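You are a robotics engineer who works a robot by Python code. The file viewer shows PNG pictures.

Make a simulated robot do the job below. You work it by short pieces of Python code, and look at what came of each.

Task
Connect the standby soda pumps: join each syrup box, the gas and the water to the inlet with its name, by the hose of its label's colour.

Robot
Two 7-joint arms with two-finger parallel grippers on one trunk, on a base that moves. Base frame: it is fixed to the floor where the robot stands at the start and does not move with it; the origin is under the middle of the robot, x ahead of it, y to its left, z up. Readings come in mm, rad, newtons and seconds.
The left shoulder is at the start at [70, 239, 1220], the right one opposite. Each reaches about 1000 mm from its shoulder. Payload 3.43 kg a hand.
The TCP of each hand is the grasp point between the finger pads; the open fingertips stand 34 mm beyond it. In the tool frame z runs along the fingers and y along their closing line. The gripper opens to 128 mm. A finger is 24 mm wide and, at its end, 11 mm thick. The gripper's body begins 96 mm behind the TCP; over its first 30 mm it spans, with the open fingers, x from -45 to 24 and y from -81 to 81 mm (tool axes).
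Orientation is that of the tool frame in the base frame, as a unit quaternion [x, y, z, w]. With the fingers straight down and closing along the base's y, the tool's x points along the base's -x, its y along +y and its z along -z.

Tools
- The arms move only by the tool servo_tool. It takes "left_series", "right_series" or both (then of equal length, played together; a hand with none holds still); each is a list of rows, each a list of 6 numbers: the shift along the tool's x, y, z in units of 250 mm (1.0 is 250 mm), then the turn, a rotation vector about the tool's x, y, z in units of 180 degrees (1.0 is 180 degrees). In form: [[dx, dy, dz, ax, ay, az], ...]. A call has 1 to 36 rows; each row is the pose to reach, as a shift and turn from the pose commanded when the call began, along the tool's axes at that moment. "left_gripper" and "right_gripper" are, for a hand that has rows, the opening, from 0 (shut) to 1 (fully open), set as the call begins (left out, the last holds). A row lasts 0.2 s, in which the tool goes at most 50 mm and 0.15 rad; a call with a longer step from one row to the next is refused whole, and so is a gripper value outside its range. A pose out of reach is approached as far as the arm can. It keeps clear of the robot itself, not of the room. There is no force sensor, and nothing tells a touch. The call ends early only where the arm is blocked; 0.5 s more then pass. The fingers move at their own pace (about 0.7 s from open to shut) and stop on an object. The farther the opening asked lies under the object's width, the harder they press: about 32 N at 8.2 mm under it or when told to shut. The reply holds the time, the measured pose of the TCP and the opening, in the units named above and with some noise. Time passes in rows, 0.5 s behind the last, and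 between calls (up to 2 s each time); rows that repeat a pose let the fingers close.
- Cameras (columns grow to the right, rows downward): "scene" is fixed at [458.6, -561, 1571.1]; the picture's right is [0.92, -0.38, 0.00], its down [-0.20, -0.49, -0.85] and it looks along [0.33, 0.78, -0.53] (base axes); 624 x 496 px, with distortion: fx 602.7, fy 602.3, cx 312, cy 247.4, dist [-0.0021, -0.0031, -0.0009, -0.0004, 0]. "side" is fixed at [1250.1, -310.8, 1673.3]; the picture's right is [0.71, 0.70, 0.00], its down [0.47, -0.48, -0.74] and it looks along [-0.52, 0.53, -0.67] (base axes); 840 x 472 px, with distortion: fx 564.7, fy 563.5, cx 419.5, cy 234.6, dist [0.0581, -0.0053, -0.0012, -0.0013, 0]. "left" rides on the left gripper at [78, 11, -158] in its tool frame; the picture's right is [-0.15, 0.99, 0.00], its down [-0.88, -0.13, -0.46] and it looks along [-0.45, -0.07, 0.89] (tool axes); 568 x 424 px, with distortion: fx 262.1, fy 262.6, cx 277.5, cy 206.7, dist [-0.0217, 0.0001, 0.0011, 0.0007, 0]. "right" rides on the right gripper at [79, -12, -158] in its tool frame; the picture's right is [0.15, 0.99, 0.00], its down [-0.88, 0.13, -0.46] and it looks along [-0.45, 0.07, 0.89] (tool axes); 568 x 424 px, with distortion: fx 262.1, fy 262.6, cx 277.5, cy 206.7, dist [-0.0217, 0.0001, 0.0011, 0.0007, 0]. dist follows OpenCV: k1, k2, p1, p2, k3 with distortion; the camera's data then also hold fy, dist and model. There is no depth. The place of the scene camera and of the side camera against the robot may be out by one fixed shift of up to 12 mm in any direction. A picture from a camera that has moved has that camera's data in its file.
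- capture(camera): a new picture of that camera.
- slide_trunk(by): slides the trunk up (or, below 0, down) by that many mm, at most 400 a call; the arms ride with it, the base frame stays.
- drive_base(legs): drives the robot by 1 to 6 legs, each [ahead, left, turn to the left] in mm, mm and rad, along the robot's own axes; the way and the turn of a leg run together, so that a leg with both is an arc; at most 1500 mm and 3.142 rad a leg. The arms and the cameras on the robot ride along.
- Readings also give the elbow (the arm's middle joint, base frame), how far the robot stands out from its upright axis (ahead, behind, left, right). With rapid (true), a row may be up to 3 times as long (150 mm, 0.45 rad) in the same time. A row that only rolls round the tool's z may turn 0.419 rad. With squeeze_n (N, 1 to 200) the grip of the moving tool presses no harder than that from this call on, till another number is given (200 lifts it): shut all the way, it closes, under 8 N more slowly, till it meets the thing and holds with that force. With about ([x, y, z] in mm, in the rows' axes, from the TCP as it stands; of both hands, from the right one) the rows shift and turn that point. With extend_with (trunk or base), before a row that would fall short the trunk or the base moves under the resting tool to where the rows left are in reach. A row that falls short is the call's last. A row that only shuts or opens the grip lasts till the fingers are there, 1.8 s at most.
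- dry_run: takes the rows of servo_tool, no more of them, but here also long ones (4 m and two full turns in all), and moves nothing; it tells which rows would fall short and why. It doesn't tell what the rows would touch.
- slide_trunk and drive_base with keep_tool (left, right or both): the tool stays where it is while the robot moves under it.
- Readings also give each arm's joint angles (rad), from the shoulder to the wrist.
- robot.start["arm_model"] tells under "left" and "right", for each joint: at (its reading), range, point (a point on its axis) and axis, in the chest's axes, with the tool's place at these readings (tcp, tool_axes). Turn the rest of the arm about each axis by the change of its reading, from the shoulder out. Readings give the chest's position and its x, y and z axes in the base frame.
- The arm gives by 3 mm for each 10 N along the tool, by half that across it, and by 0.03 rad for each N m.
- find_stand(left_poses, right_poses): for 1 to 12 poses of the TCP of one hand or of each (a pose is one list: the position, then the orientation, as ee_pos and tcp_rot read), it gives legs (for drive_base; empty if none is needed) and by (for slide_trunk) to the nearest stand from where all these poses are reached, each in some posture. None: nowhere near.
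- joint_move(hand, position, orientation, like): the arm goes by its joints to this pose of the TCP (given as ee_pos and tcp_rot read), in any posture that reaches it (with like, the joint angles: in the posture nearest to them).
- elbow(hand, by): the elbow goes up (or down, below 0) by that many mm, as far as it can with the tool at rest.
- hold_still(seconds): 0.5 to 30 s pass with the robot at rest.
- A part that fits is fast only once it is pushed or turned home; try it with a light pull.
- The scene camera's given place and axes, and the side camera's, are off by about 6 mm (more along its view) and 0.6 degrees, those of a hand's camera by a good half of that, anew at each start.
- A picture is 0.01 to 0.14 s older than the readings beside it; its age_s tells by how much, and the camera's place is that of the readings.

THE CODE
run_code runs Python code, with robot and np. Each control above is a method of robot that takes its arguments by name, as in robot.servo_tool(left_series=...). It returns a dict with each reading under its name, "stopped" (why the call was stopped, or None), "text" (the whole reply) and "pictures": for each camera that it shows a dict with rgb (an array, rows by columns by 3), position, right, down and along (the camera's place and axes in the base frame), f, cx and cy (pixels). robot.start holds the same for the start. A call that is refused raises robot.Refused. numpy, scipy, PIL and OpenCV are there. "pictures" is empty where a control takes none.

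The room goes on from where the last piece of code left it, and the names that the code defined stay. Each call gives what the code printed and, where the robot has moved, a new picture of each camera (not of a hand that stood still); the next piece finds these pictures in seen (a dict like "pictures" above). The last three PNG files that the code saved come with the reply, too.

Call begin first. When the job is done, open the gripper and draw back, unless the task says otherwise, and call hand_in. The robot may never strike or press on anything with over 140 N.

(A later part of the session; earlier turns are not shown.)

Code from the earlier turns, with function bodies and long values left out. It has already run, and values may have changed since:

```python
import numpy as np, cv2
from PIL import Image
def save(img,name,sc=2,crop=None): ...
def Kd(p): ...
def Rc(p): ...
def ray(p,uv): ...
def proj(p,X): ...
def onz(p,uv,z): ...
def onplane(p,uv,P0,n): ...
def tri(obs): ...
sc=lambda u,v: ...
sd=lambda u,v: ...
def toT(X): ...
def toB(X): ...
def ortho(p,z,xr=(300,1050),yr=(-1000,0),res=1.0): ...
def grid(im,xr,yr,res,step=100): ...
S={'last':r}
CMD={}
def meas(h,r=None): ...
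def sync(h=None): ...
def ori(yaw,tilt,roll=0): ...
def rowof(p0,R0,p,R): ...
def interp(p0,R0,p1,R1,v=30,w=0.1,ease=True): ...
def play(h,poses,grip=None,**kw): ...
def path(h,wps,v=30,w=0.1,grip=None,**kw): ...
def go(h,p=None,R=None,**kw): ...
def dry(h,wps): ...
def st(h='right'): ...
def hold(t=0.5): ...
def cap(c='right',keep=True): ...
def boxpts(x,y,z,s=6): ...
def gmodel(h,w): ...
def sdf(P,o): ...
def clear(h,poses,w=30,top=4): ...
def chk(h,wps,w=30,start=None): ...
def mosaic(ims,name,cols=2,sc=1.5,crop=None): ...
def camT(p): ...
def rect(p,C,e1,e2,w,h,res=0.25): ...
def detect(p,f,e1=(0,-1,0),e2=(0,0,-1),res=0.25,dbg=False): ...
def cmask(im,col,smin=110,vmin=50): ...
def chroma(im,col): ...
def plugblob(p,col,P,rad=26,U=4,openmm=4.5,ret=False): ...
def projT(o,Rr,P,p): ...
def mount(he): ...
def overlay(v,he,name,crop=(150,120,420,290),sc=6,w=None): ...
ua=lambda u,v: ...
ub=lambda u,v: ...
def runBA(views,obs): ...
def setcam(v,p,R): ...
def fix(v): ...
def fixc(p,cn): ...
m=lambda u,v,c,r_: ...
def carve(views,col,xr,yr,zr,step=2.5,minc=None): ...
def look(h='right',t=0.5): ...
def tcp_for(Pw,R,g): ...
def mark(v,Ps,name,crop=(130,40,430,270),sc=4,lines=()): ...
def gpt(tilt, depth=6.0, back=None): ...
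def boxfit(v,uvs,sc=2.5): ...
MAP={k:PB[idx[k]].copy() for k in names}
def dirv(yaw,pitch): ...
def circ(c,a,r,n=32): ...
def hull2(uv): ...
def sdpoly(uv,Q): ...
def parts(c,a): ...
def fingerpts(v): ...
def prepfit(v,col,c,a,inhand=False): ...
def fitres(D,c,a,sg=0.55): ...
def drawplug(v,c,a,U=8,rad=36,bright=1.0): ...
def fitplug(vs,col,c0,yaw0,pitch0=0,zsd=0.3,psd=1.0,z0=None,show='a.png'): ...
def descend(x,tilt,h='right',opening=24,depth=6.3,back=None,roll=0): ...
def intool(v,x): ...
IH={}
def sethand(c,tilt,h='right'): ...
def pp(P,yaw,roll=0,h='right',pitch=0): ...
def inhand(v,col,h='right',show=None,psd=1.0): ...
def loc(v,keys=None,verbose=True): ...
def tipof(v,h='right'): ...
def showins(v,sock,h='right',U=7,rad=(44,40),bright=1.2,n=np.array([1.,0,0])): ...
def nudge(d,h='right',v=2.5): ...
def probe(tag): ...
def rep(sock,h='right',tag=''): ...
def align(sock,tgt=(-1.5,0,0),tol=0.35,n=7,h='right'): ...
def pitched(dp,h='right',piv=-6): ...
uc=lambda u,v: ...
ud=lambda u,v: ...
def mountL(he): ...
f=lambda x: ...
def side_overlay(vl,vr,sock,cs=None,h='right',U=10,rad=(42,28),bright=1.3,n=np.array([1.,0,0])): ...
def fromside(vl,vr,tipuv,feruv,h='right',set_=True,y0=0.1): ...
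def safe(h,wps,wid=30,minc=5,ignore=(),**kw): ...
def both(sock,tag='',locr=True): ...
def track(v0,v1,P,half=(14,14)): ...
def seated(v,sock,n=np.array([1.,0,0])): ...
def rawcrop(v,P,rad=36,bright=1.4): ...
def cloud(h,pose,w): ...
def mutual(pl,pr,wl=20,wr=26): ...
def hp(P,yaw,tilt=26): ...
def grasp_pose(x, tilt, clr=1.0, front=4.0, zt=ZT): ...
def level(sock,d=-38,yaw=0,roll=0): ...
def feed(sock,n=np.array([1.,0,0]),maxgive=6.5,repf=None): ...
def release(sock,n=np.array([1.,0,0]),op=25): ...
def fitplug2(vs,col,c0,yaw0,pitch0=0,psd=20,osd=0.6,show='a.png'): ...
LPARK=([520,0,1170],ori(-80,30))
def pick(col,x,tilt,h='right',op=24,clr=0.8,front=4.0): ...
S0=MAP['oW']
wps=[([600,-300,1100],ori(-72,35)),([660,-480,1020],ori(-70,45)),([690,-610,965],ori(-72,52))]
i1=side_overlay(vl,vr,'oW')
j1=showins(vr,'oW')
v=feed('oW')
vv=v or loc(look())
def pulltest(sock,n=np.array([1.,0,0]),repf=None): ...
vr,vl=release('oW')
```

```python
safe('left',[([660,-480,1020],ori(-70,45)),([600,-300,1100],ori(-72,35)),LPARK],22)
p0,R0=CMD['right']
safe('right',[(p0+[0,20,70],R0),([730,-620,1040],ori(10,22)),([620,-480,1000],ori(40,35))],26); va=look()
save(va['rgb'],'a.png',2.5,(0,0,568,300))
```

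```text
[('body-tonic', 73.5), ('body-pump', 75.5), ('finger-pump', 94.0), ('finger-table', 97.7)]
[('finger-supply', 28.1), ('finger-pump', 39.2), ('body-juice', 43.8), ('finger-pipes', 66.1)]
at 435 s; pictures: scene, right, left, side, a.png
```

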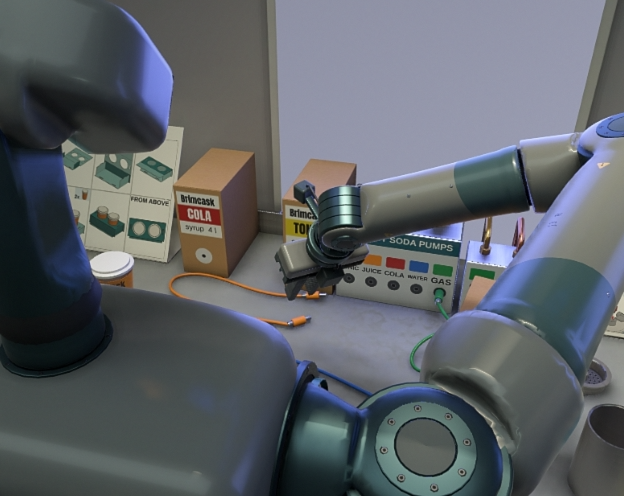

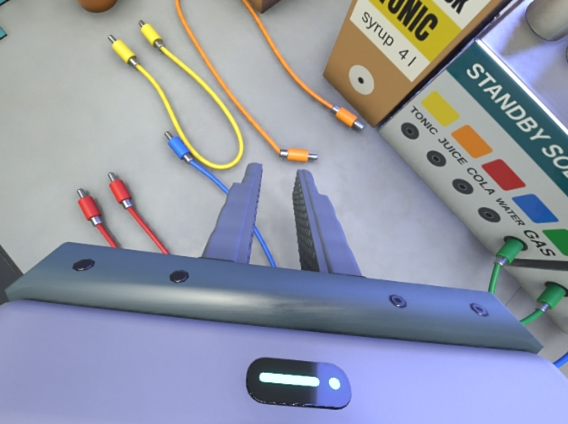

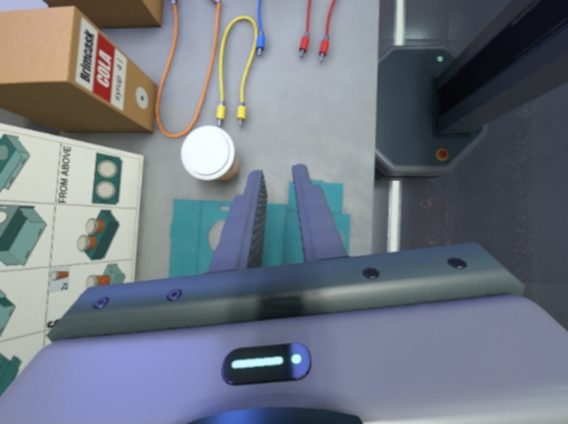

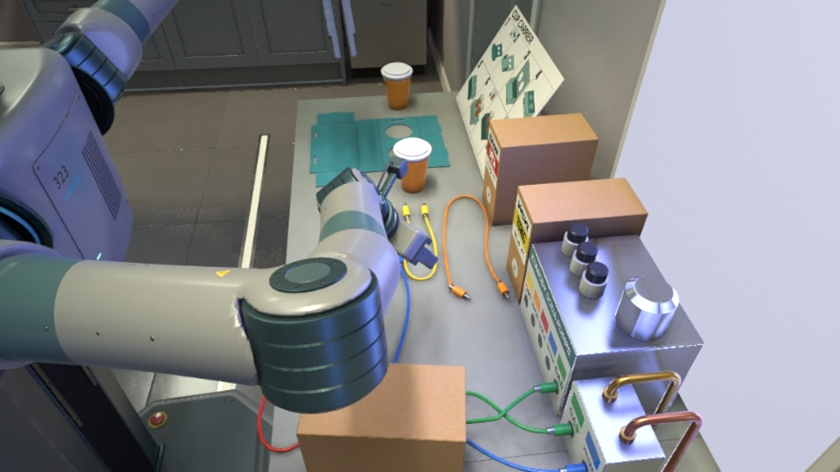

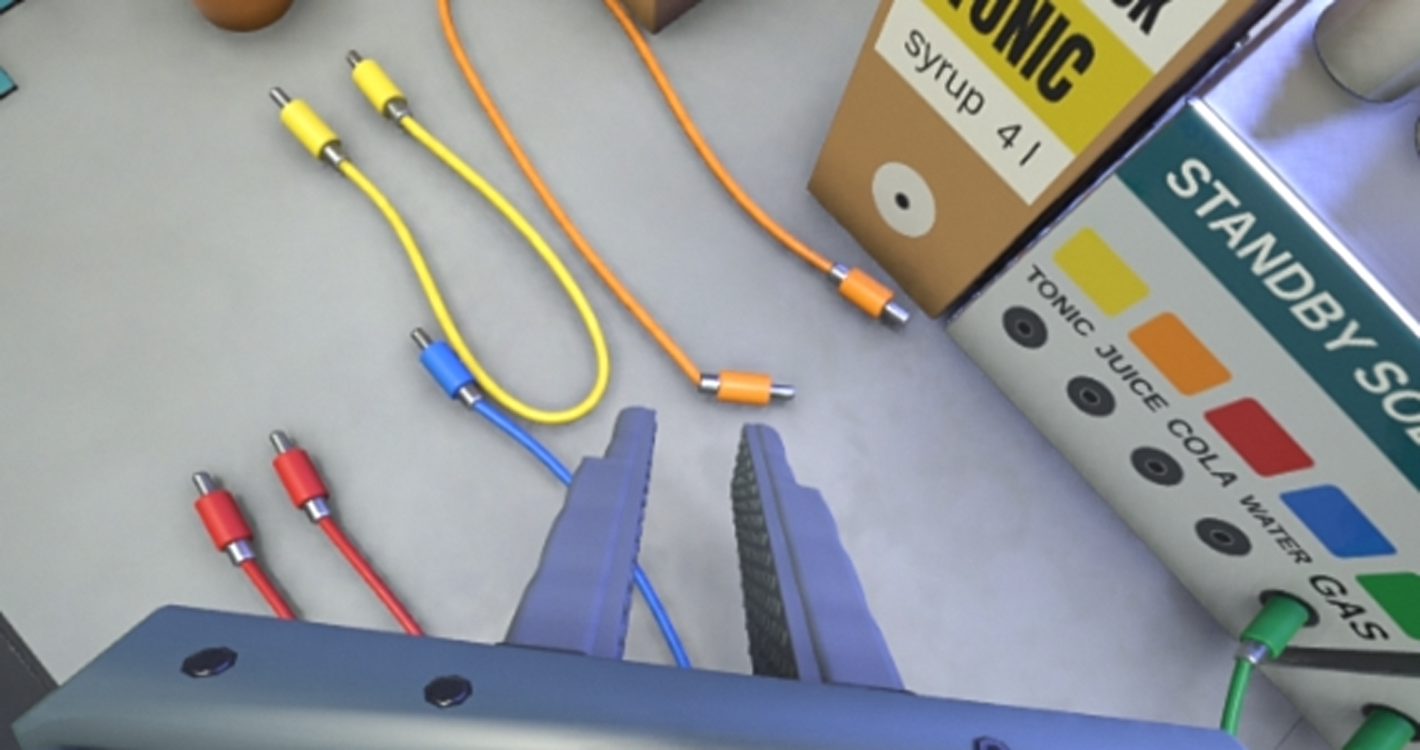

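```python
safe('right',[([545,-345,935],ori(10,42))],26); vb=look()
safe('right',[([596,-365,925],ori(88,22))],26); vc=look(); st()
c0=toT(onz(va,(447/2.5,367/2.5),849.7)); print(c0)
x=fitplug2([va,vb,vc],'blue',c0,90,show='b.png')
Image.fromarray(grid(rect(vc,[620,-310,846],[0,-1,0],[-1,0,0],200,140,0.2),(550,690),(-410,-210),0.2,20)).save('a.png')
```

```text
[('finger-table', 59.5), ('body-table', 134.0), ('body-juice', 136.4), ('finger-tonic', 161.7)]
[('finger-table', 46.8), ('body-table', 134.1), ('body-tonic', 137.0), ('body-pump', 144.2)]
right pos [ 594.4 -365.2  926.6] err [-1.6 -0.2  1.6] rerr [-0.08, 0.15, 0.17] w 25.0 q [1.773, 0.183, -2.079, 1.71, -1.377, 0.7, -0.099] elb [ 525.8 -752.  1301.5] t 442.1
[ 598.1 -339.7  849.7]
plug [ 597.5 -339.4  847.7   86.6   -1. ] sd [0.4 0.6 1.2 0.6 1.8] rms 0.158
at 442 s; pictures: scene, right, side, b.png, a.png
```

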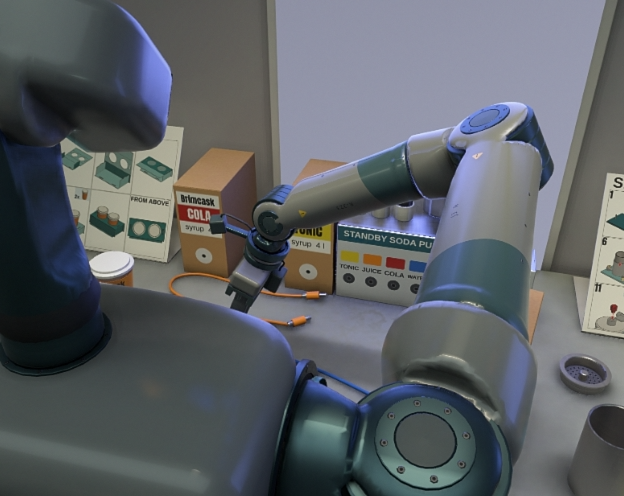

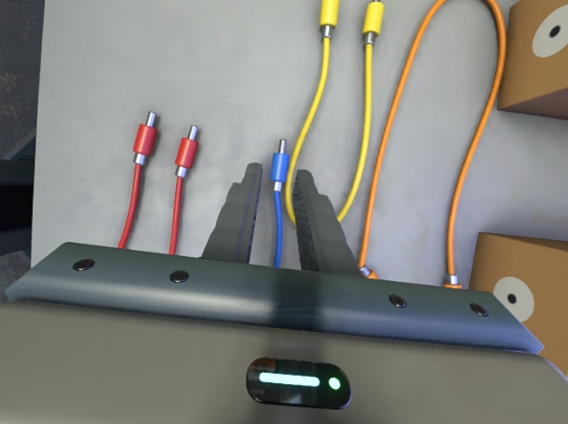

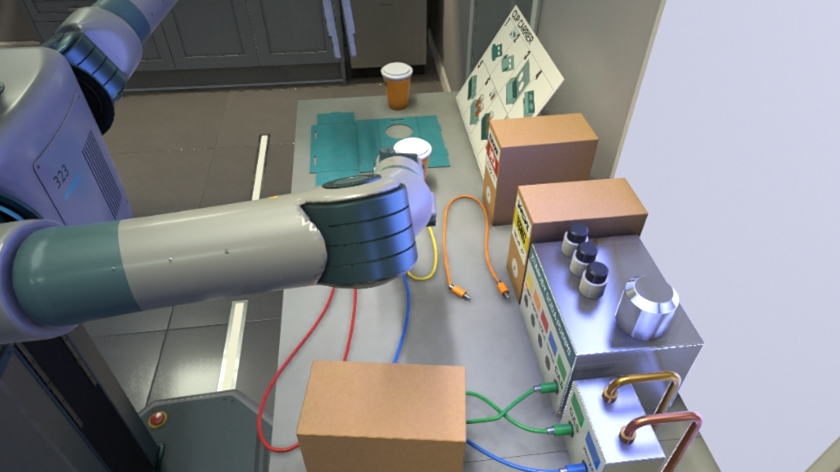

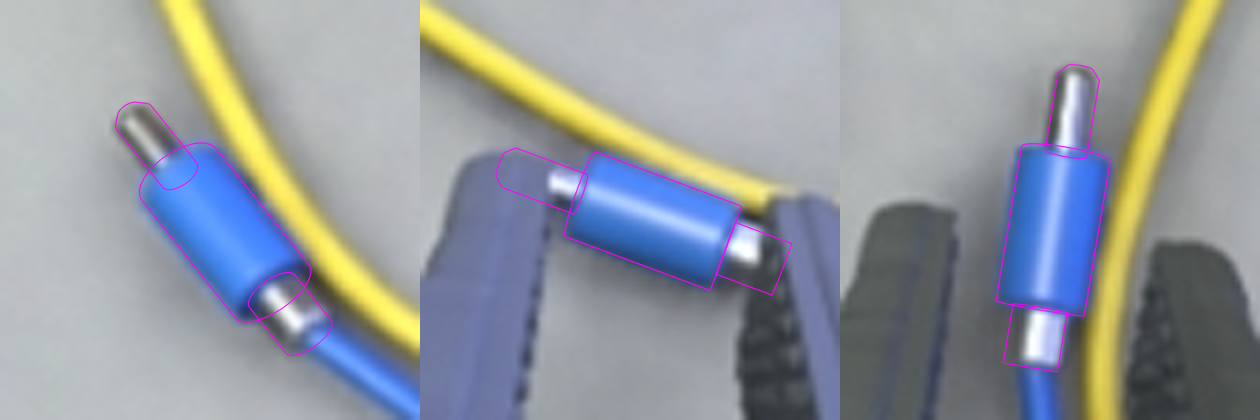

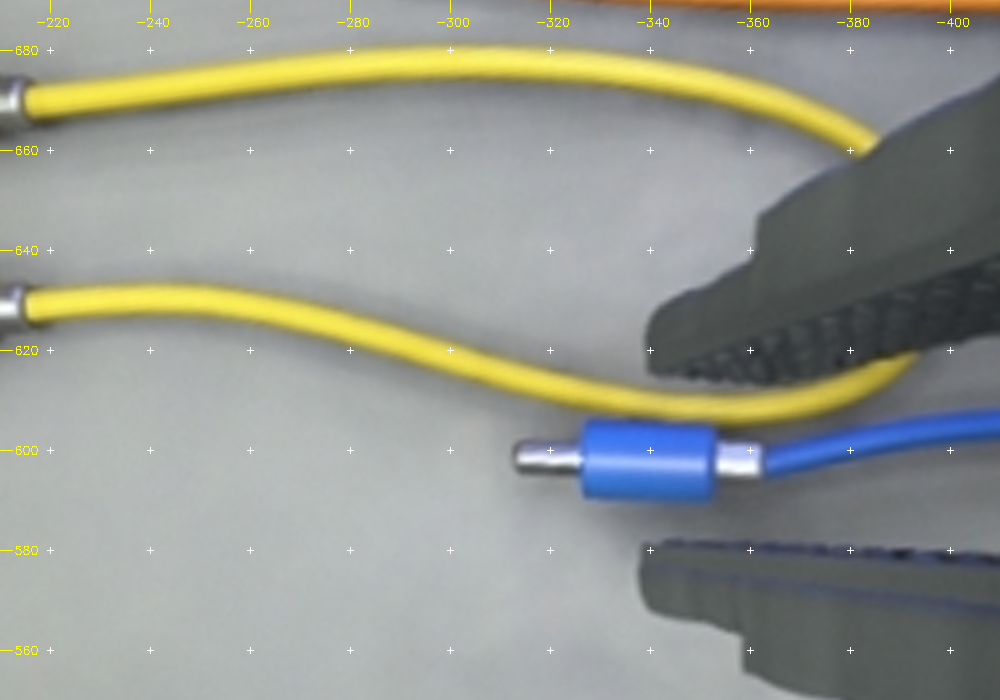

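```python
x=np.array([598,-339.5,849.3,88.5,0]); pg,R,g,dep=grasp_pose(x,22,1.2); a=dirv(x[3],0); e=vc['tool'][0]-CMD['right'][0]
safe('right',[(pg+a*78+[0,0,30]-e,R),(pg+a*78-e,R)],14,grip=14/128,ignore=('finger-table',),v=12); v1=look(); st()
play('right',[CMD['right']]*2,grip=25/128)
go('right',pg+a*30-e,R,v=5); v2=look(); st()
mosaic([v1['rgb'],v2['rgb']],'a.png',2,3,(150,60,410,280))
```

```text
[('finger-table', -0.5), ('body-table', 107.7), ('finger-cup', 118.6), ('cam-cup', 131.1)]
right pos [ 600.8 -274.1  878.1] err [-0.3  1.1  0.4] rerr [-0.19, -0.0, 0.27] w 14.1 q [1.663, -0.028, -2.072, 1.466, -1.361, 0.7, -0.122] elb [ 527.2 -658.1 1254.5] t 446.4
right pos [ 599.4 -324.   877.6] err [-0.4 -0.8 -0.1] rerr [-0.12, 0.14, 0.3] w 25.1 q [1.684, 0.077, -2.094, 1.578, -1.4, 0.675, -0.112] elb [ 530.6 -703.7 1261.2] t 450.7
at 451 s; pictures: scene, right, side, a.png
```

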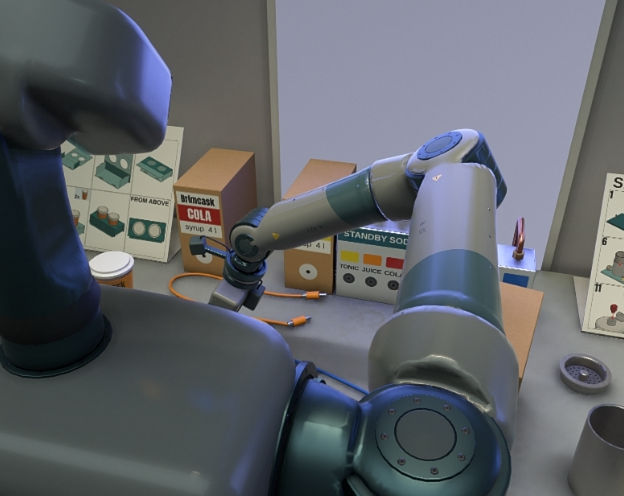

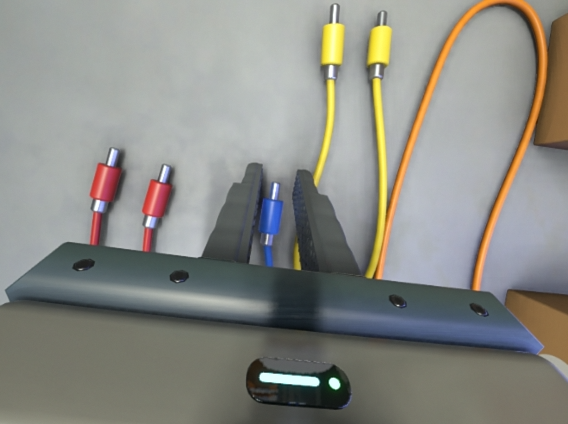

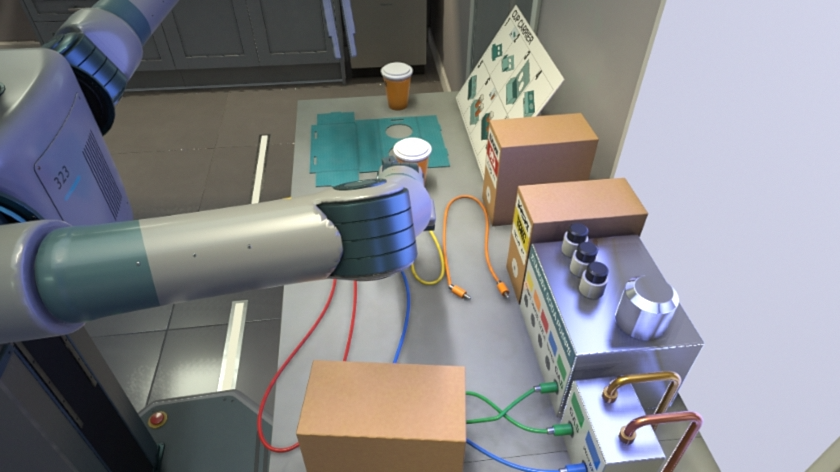

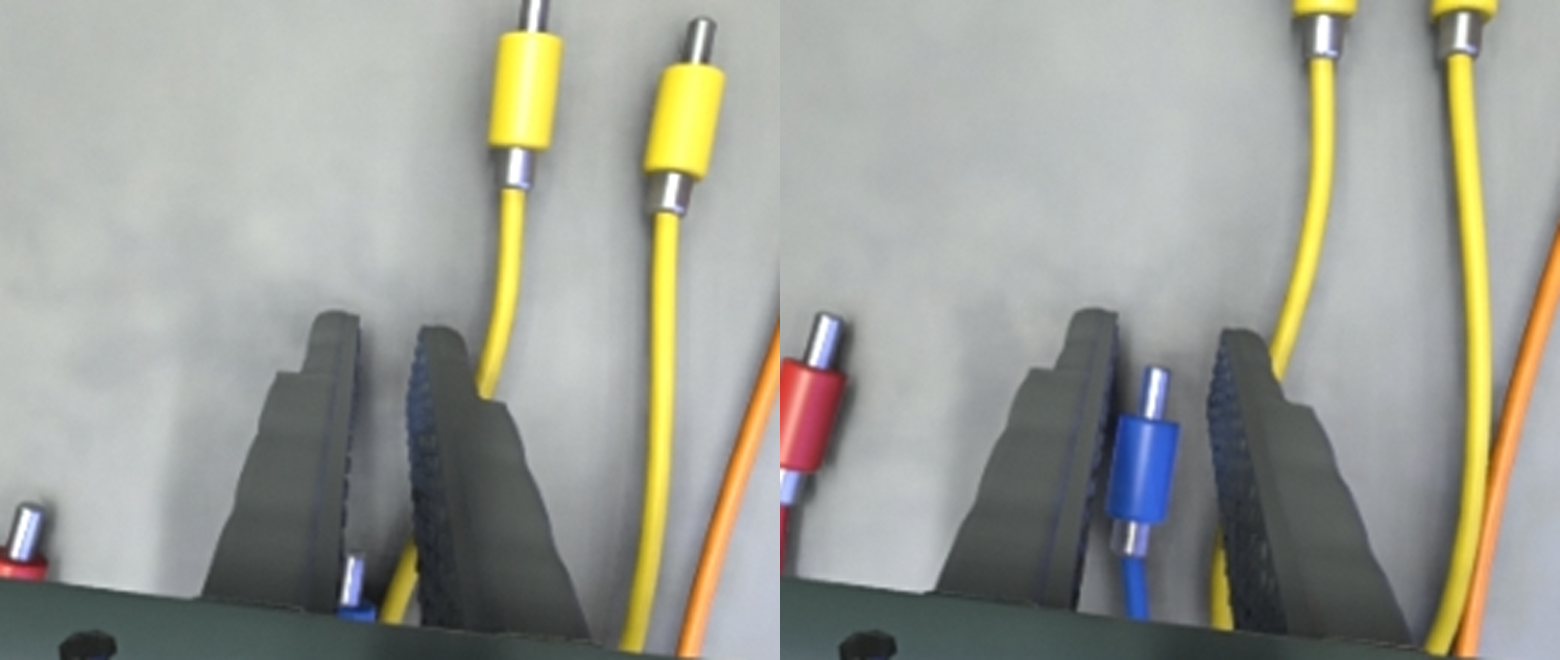

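```python
F=lambda v,x:fitplug([v],'blue',x[:3],x[3],pitch0=0,psd=0.5,zsd=0.2,z0=849.3,show=None)
x=F(v2,x); pg,R,g,dep=grasp_pose(x,22,0.6); e=v2['tool'][0]-CMD['right'][0]
go('right',pg-e,R,v=5); v1=look(); x1=F(v1,x); c,_=intool(v1,x1); print(c,g)
if abs(c[1])<3.5 and np.linalg.norm(c-g)<4:
    play('right',[CMD['right']]*4,grip=0); v2=look(); x2=F(v2,x1); c2,_=intool(v2,x2); print(c2,v2['w']); sethand([c2[0],0.1,(c[2]+c2[2])/2],22)
    mosaic([drawplug(v1,x1[:3],dirv(*x1[3:])),drawplug(v2,v2['tool'][0]+v2['tool'][1]@IH['right']['c'],v2['tool'][1]@IH['right']['a'])],'a.png',2,0.8)
    safe('right',[pp(x2[:3]+[0,0,40],x2[3]),pp([660,-420,960],50)],15,ignore=('finger-table',),v=14); vr=look(); st()
```

```text
plug [ 597.7 -338.8  849.3   89.    -0.1] rms 0.164
plug [ 595.9 -338.8  849.3   85.8   -0. ] rms 0.224
[ 1.7  0.2 32.2] [ 2.7  0.  32.9]
plug [ 596.2 -341.7  849.3   90.3   -0. ] rms 0.242
[ 1.4  0.6 32.9] 14.4
[('finger-table', 14.0), ('body-tonic', 114.9), ('body-table', 122.3), ('body-pump', 131.1)]
right pos [ 650.1 -430.6  991.3] err [-1.2 -0.3  1.7] rerr [-0.06, -0.03, 0.53] w 14.4 q [2.0, 0.232, -2.213, 1.801, -1.506, 0.663, 0.67] elb [ 499.3 -774.7 1387.2] t 459.9
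at 460 s; pictures: scene, right, side, a.png
```

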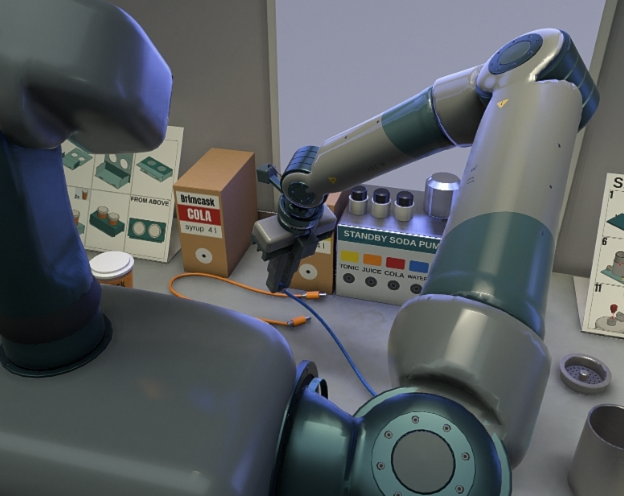

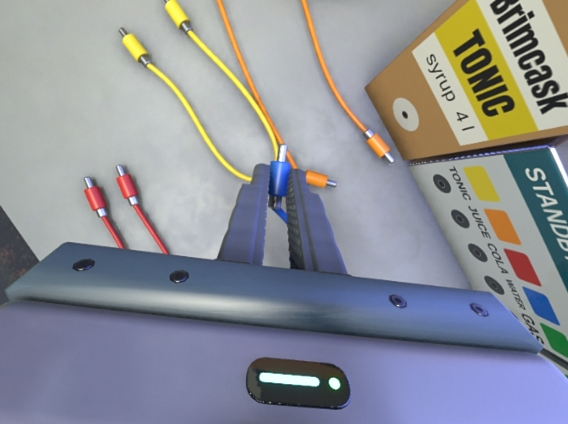

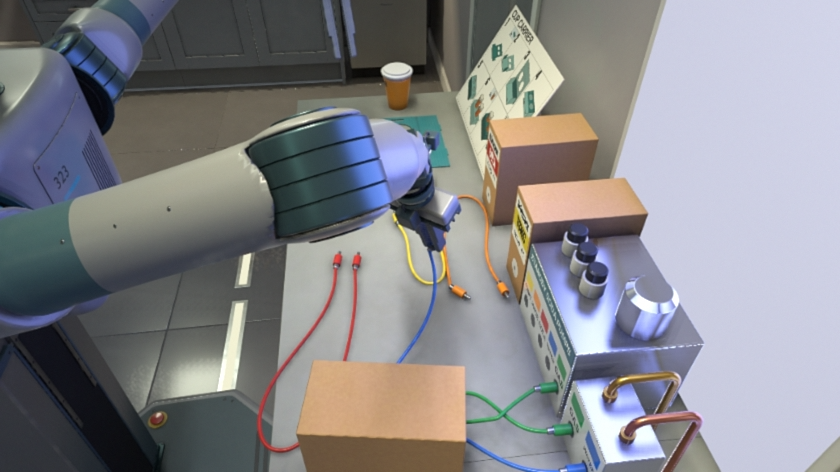

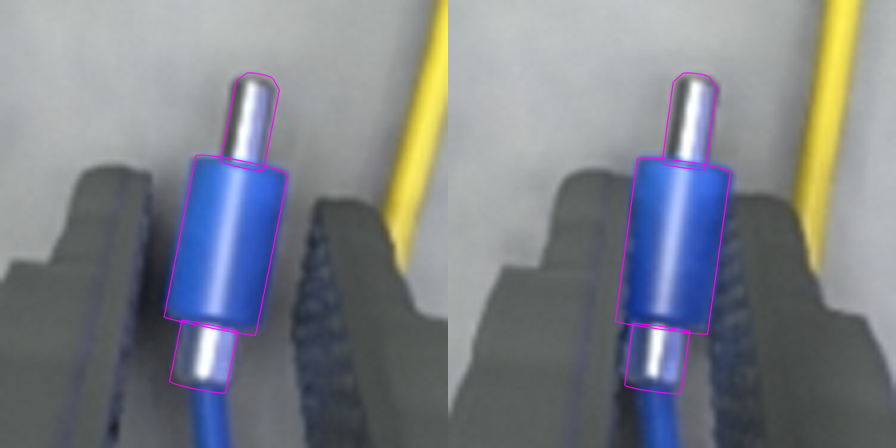

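```python
S0=MAP['iW']
safe('right',[pp([745,-550,945],10),pp([772,-630,930],0),pp(S0+[-38,0,22],0),pp(S0+[-38,0,0],0)],15,v=12,w=0.08)
def observer(sock):
    y=MAP[sock][1]; wps=[([620,y+400,1080],ori(-72,38)),([690,y+215,965],ori(-72,52))]
    print([mutual(w_,CMD['right'],22,15) for w_ in wps]); safe('left',wps,22); st('left')
observer('iW')
vr,vl,e=both('iW')
Image.fromarray(side_overlay(vl,vr,'iW')).save('a.png'); Image.fromarray(showins(vr,'iW')).save('b.png')
```

```text
[('finger-pump', 27.6), ('body-juice', 27.8), ('finger-table', 38.5), ('cam-pumptop', 56.0)]
[293.6, 101.1]
[('body-tonic', 70.5), ('body-cola', 91.6), ('finger-tonic', 92.0), ('finger-table', 92.4)]
left pos [ 690.6 -439.8  965.3] err [ 0.6 -1.1  0.3] rerr [-0.26, 0.08, 0.21] w 21.9 q [1.503, 0.641, -1.798, 1.723, -1.321, 0.435, -0.431] elb [ 442.1    3.  1200.7] t 473.4
 tip-sock [-10.02, -0.32, 0.59] give [0.7, -0.5, 0.6] rot [0.17, -0.0, 0.16] w 14.2
at 474 s; pictures: scene, right, left, side, a.png, b.png
```

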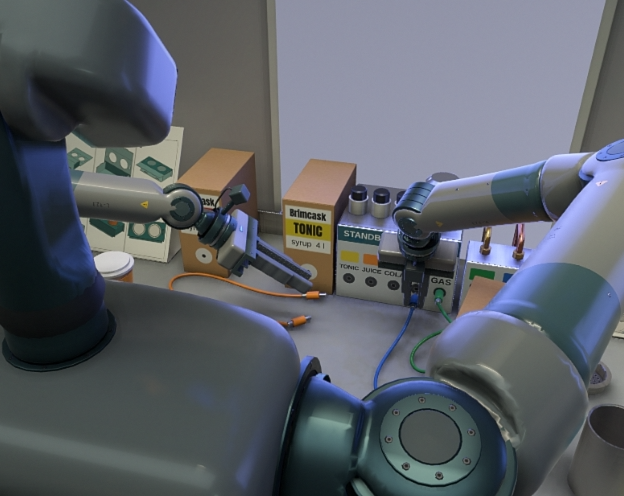

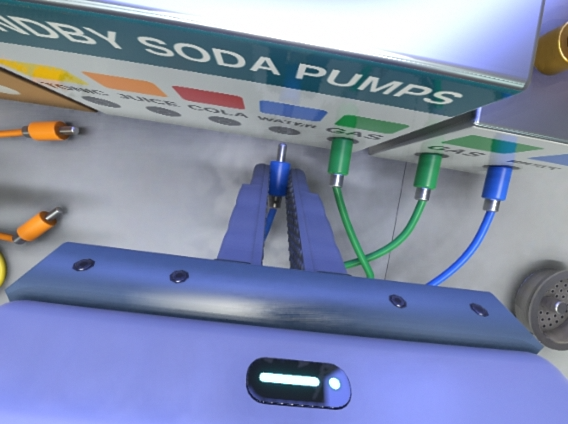

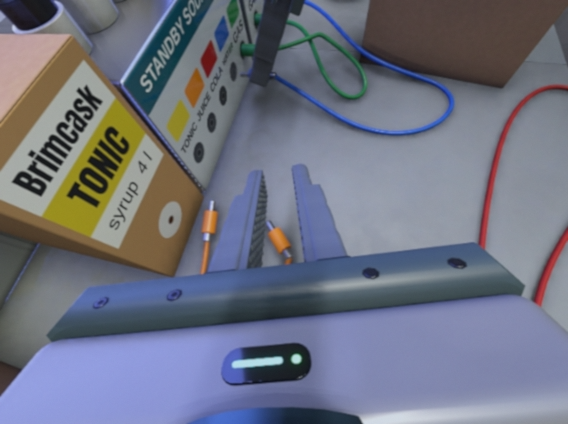

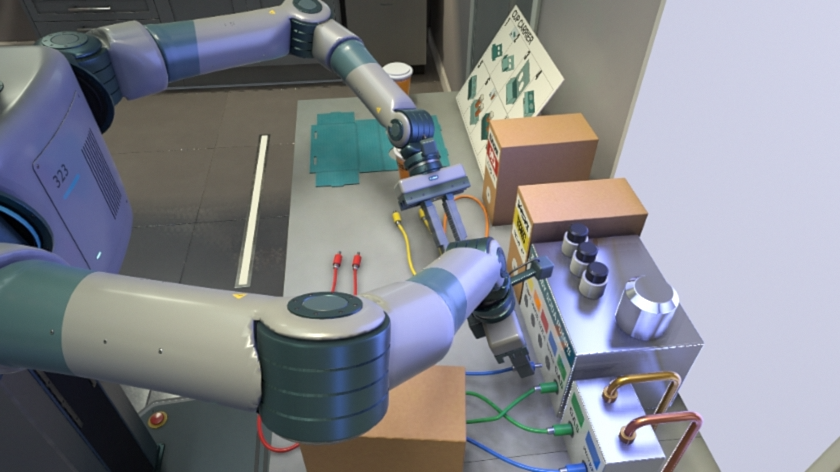

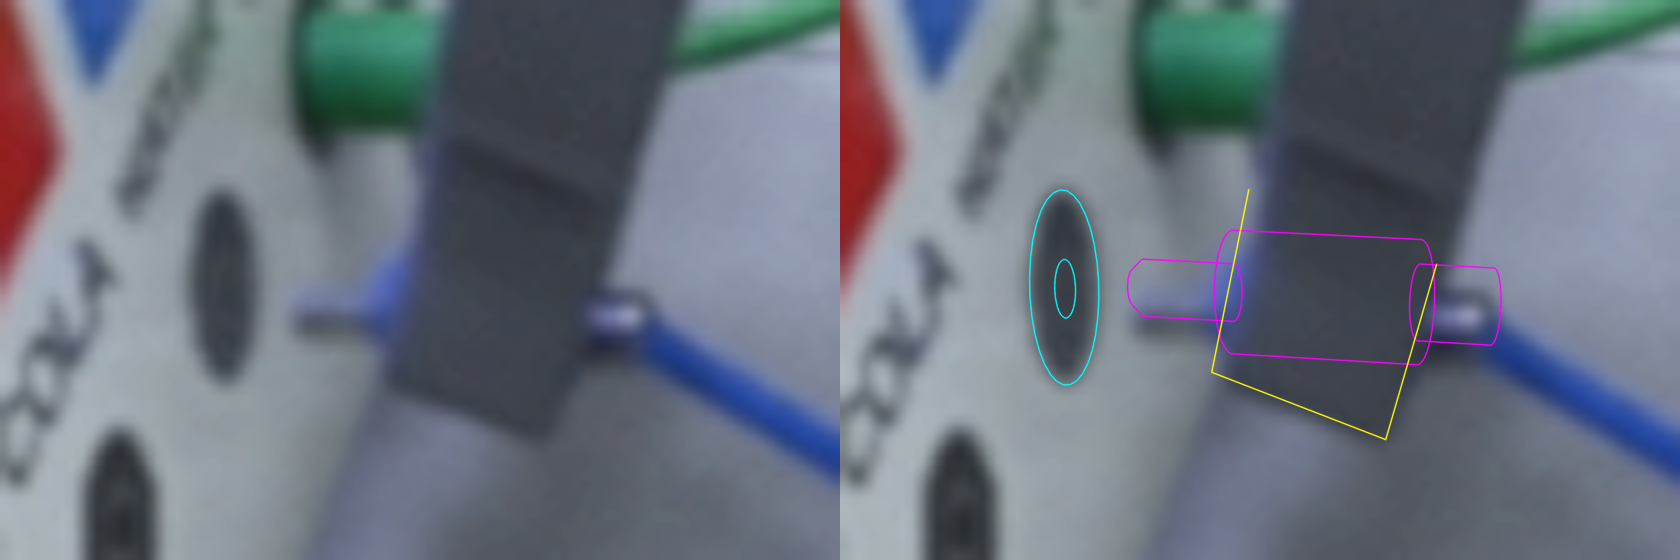

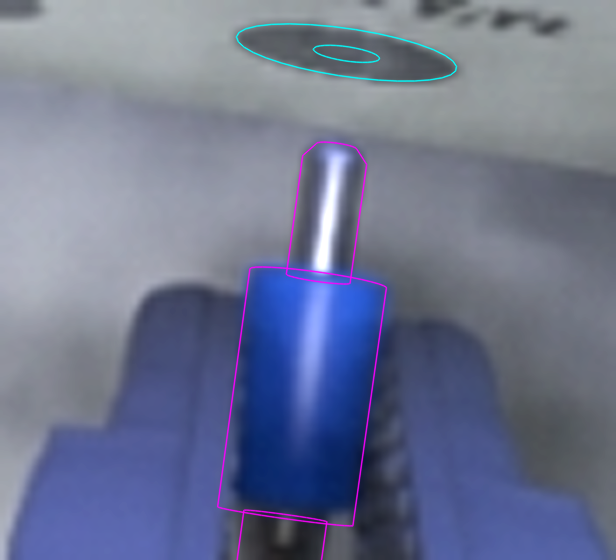

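```python
fromside(vl,vr,(290,307),(658,327),y0=-0.05)
def doinsert(sock,tgt=(-2.2,0,0),**kw):
    global vr,vl
    level(sock,-33); align(sock,tgt,tol=0.35); vr,vl,e=both(sock); i1=side_overlay(vl,vr,sock); j1=showins(vr,sock)
    v=feed(sock,**kw)
    vv=v or loc(look()); vl=loc(fix(cap('left')),verbose=False); Image.fromarray(np.vstack([i1,side_overlay(vl,vv,sock)])).save('b.png'); mosaic([j1,showins(vv,sock)],'c.png',2,0.8)
    return v
v=doinsert('iW')
```

```text
tip [26.7 -0.1 46.1] fer [-21.5  -0.1  26.5] L 52.0 tilt 22.1 c [ 0.6 -0.1 35.5]
  al tip-sock [-6.04, 0.42, -0.5] give [0.4, -0.4, 0.1] rot [0.21, 0.05, 0.19] w 14.2
  al tip-sock [-2.8, 0.08, -0.3] give [0.2, -0.3, -0.0] rot [0.15, 0.07, 0.1] w 14.2
 tip-sock [-2.83, 0.0, -0.3] give [0.1, -0.4, -0.0] rot [0.15, 0.07, 0.1] w 14.2
start tip-sock [-2.83, -0.03, -0.27] give [0.1, -0.4, -0.0] rot [0.15, 0.07, 0.1] w 14.2
entry tip-sock [1.32, 0.3, 1.16] give [-1.9, -0.1, 1.6] rot [0.04, 0.3, 0.26] w 14.4
wiggle tip-sock [2.83, 0.45, 1.04] give [-0.7, 0.1, 2.0] rot [0.24, -0.15, 0.31] w 14.4
push tip-sock [6.81, 0.36, 1.16] give [-3.3, 0.1, 2.6] rot [0.09, 0.52, 0.24] w 14.4
   give 3.4
push tip-sock [9.37, 0.28, 0.26] give [-5.5, 0.1, 2.0] rot [0.11, 0.95, 0.23] w 14.4
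   give 5.6
push tip-sock [10.45, 0.71, -0.47] give [-7.2, 0.6, 1.5] rot [0.11, 1.27, 0.13] w 14.5
   give 7.4
at 487 s; pictures: scene, right, side, b.png, c.png
```

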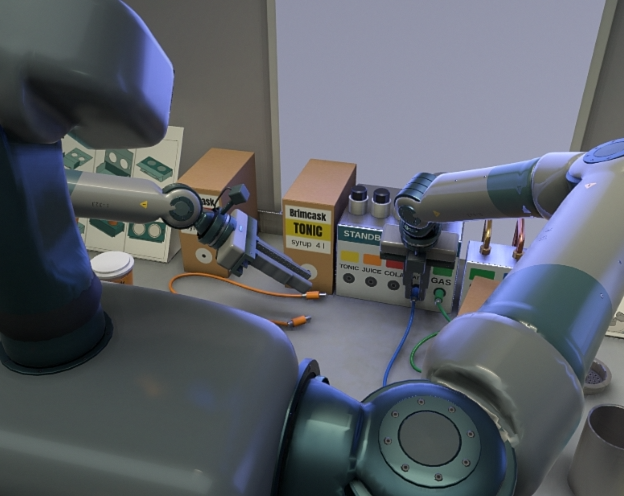

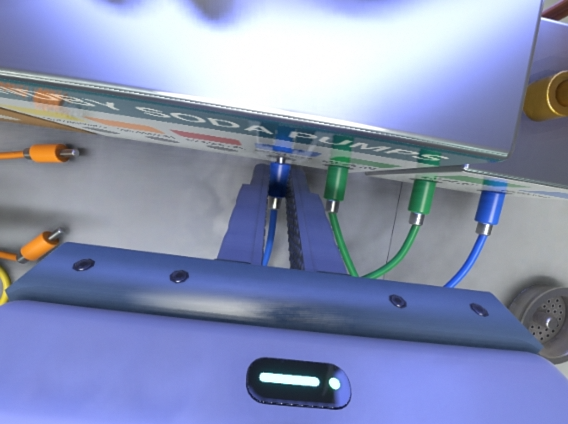

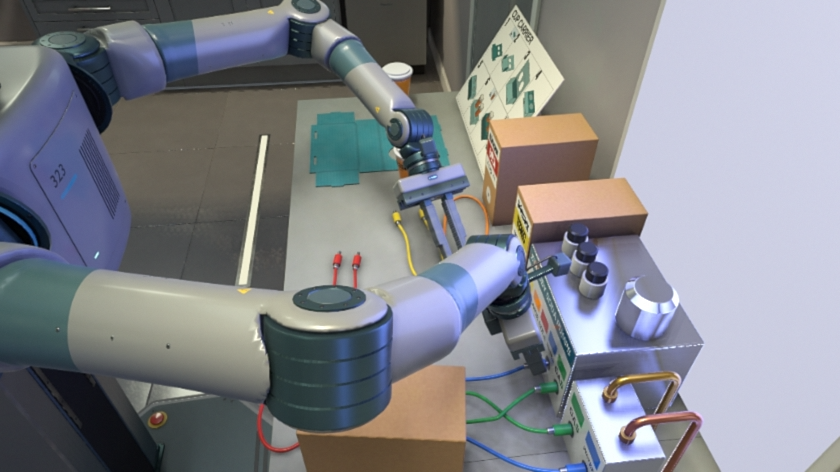

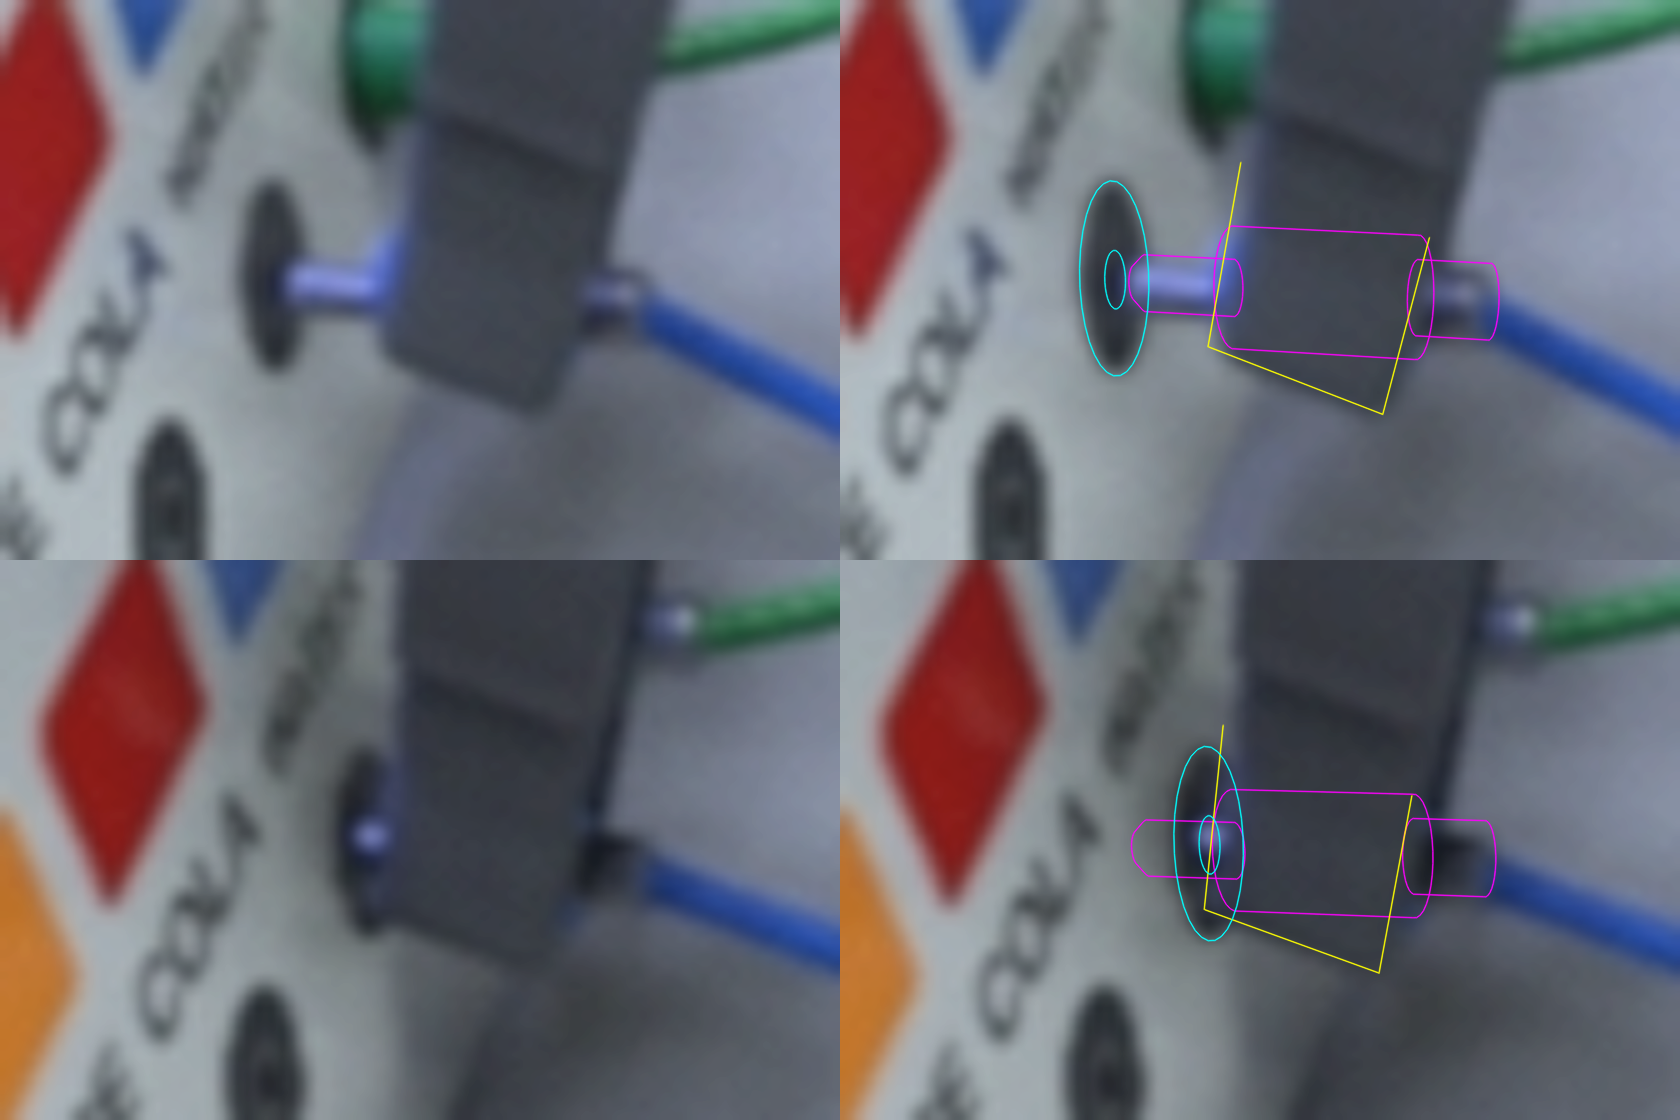

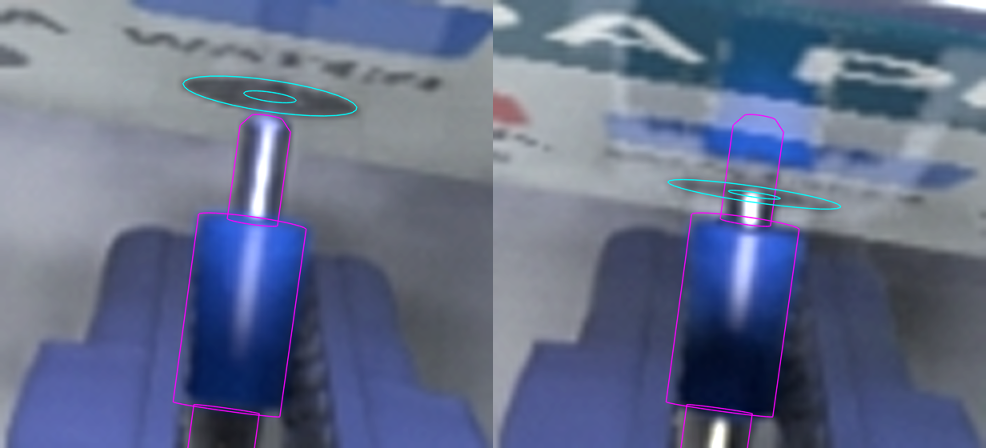

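```python
nudge([-4,0.3,2.2],v=2); vr,vl,e=both('iW'); i1=side_overlay(vl,vr,'iW')
nudge([4,0,0],v=1.5); vr,vl,e=both('iW'); i2=side_overlay(vl,vr,'iW')
Image.fromarray(np.vstack([i1,i2])).save('b.png'); Image.fromarray(showins(vr,'iW')).save('c.png')
```

```text
tip-sock [10.94, 0.51, -0.03] give [-3.0, -0.1, -0.6] rot [0.24, 0.81, 0.21] w 14.4
 tip-sock [10.91, 0.43, -0.82] give [-6.8, -0.1, -1.1] rot [0.09, 1.28, 0.23] w 14.4
at 491 s; pictures: scene, side, b.png, c.png
```

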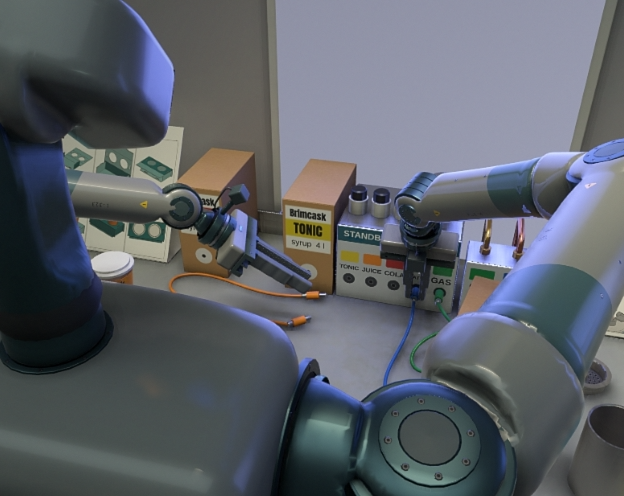

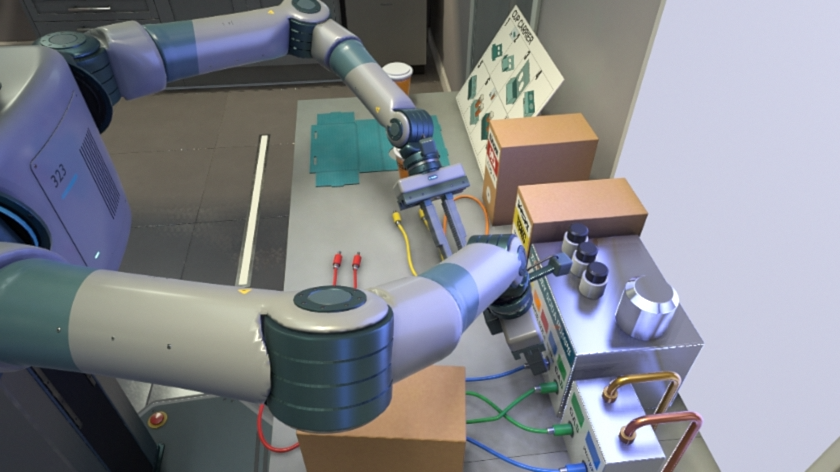

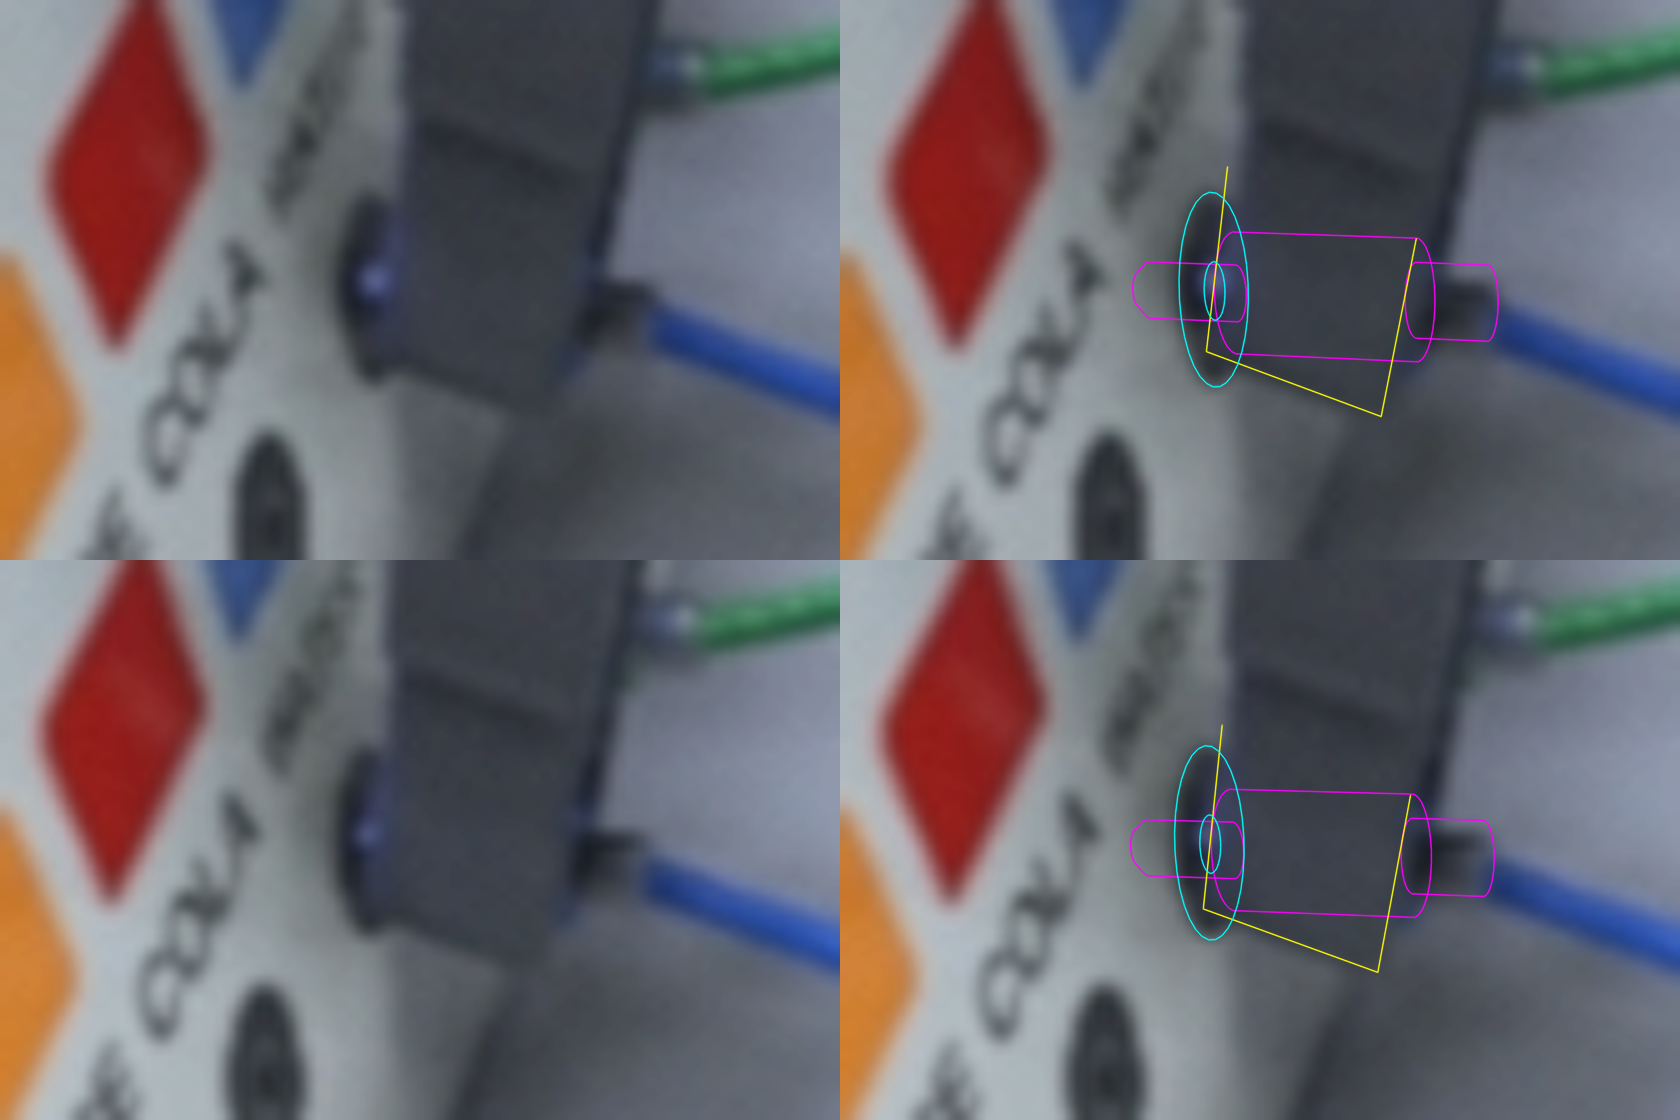

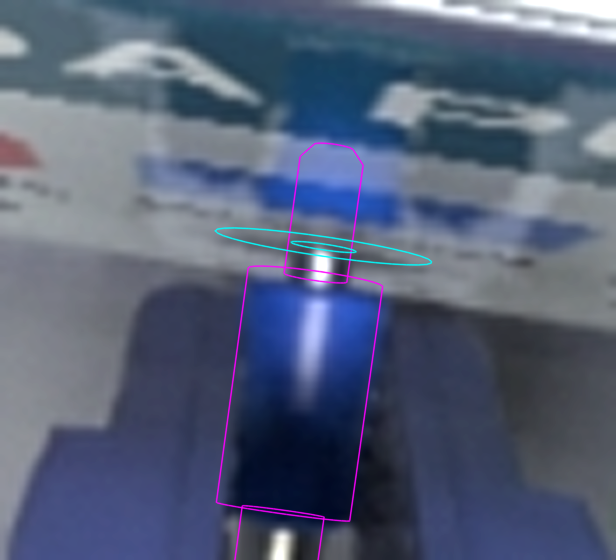

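```python
import inspect
nudge([-6.3,0,0],v=2.5)
vr,vl,e=both('iW','relaxed')
Image.fromarray(side_overlay(vl,vr,'iW')).save('a.png'); Image.fromarray(showins(vr,'iW')).save('b.png')
st('right')
```

```text
relaxed tip-sock [12.18, 0.34, 0.94] give [0.3, -0.2, 0.0] rot [0.15, 0.37, 0.29] w 14.4
right pos [ 783.6 -654.   921.4] err [ 0.2 -0.5  0.4] rerr [0.07, 0.4, 0.24] w 14.4 q [1.758, 0.511, -2.136, 1.545, -1.77, 0.92, 1.178] elb [ 493.1 -886.6 1288.2] t 492.4
at 492 s; pictures: scene, side, a.png, b.png
```

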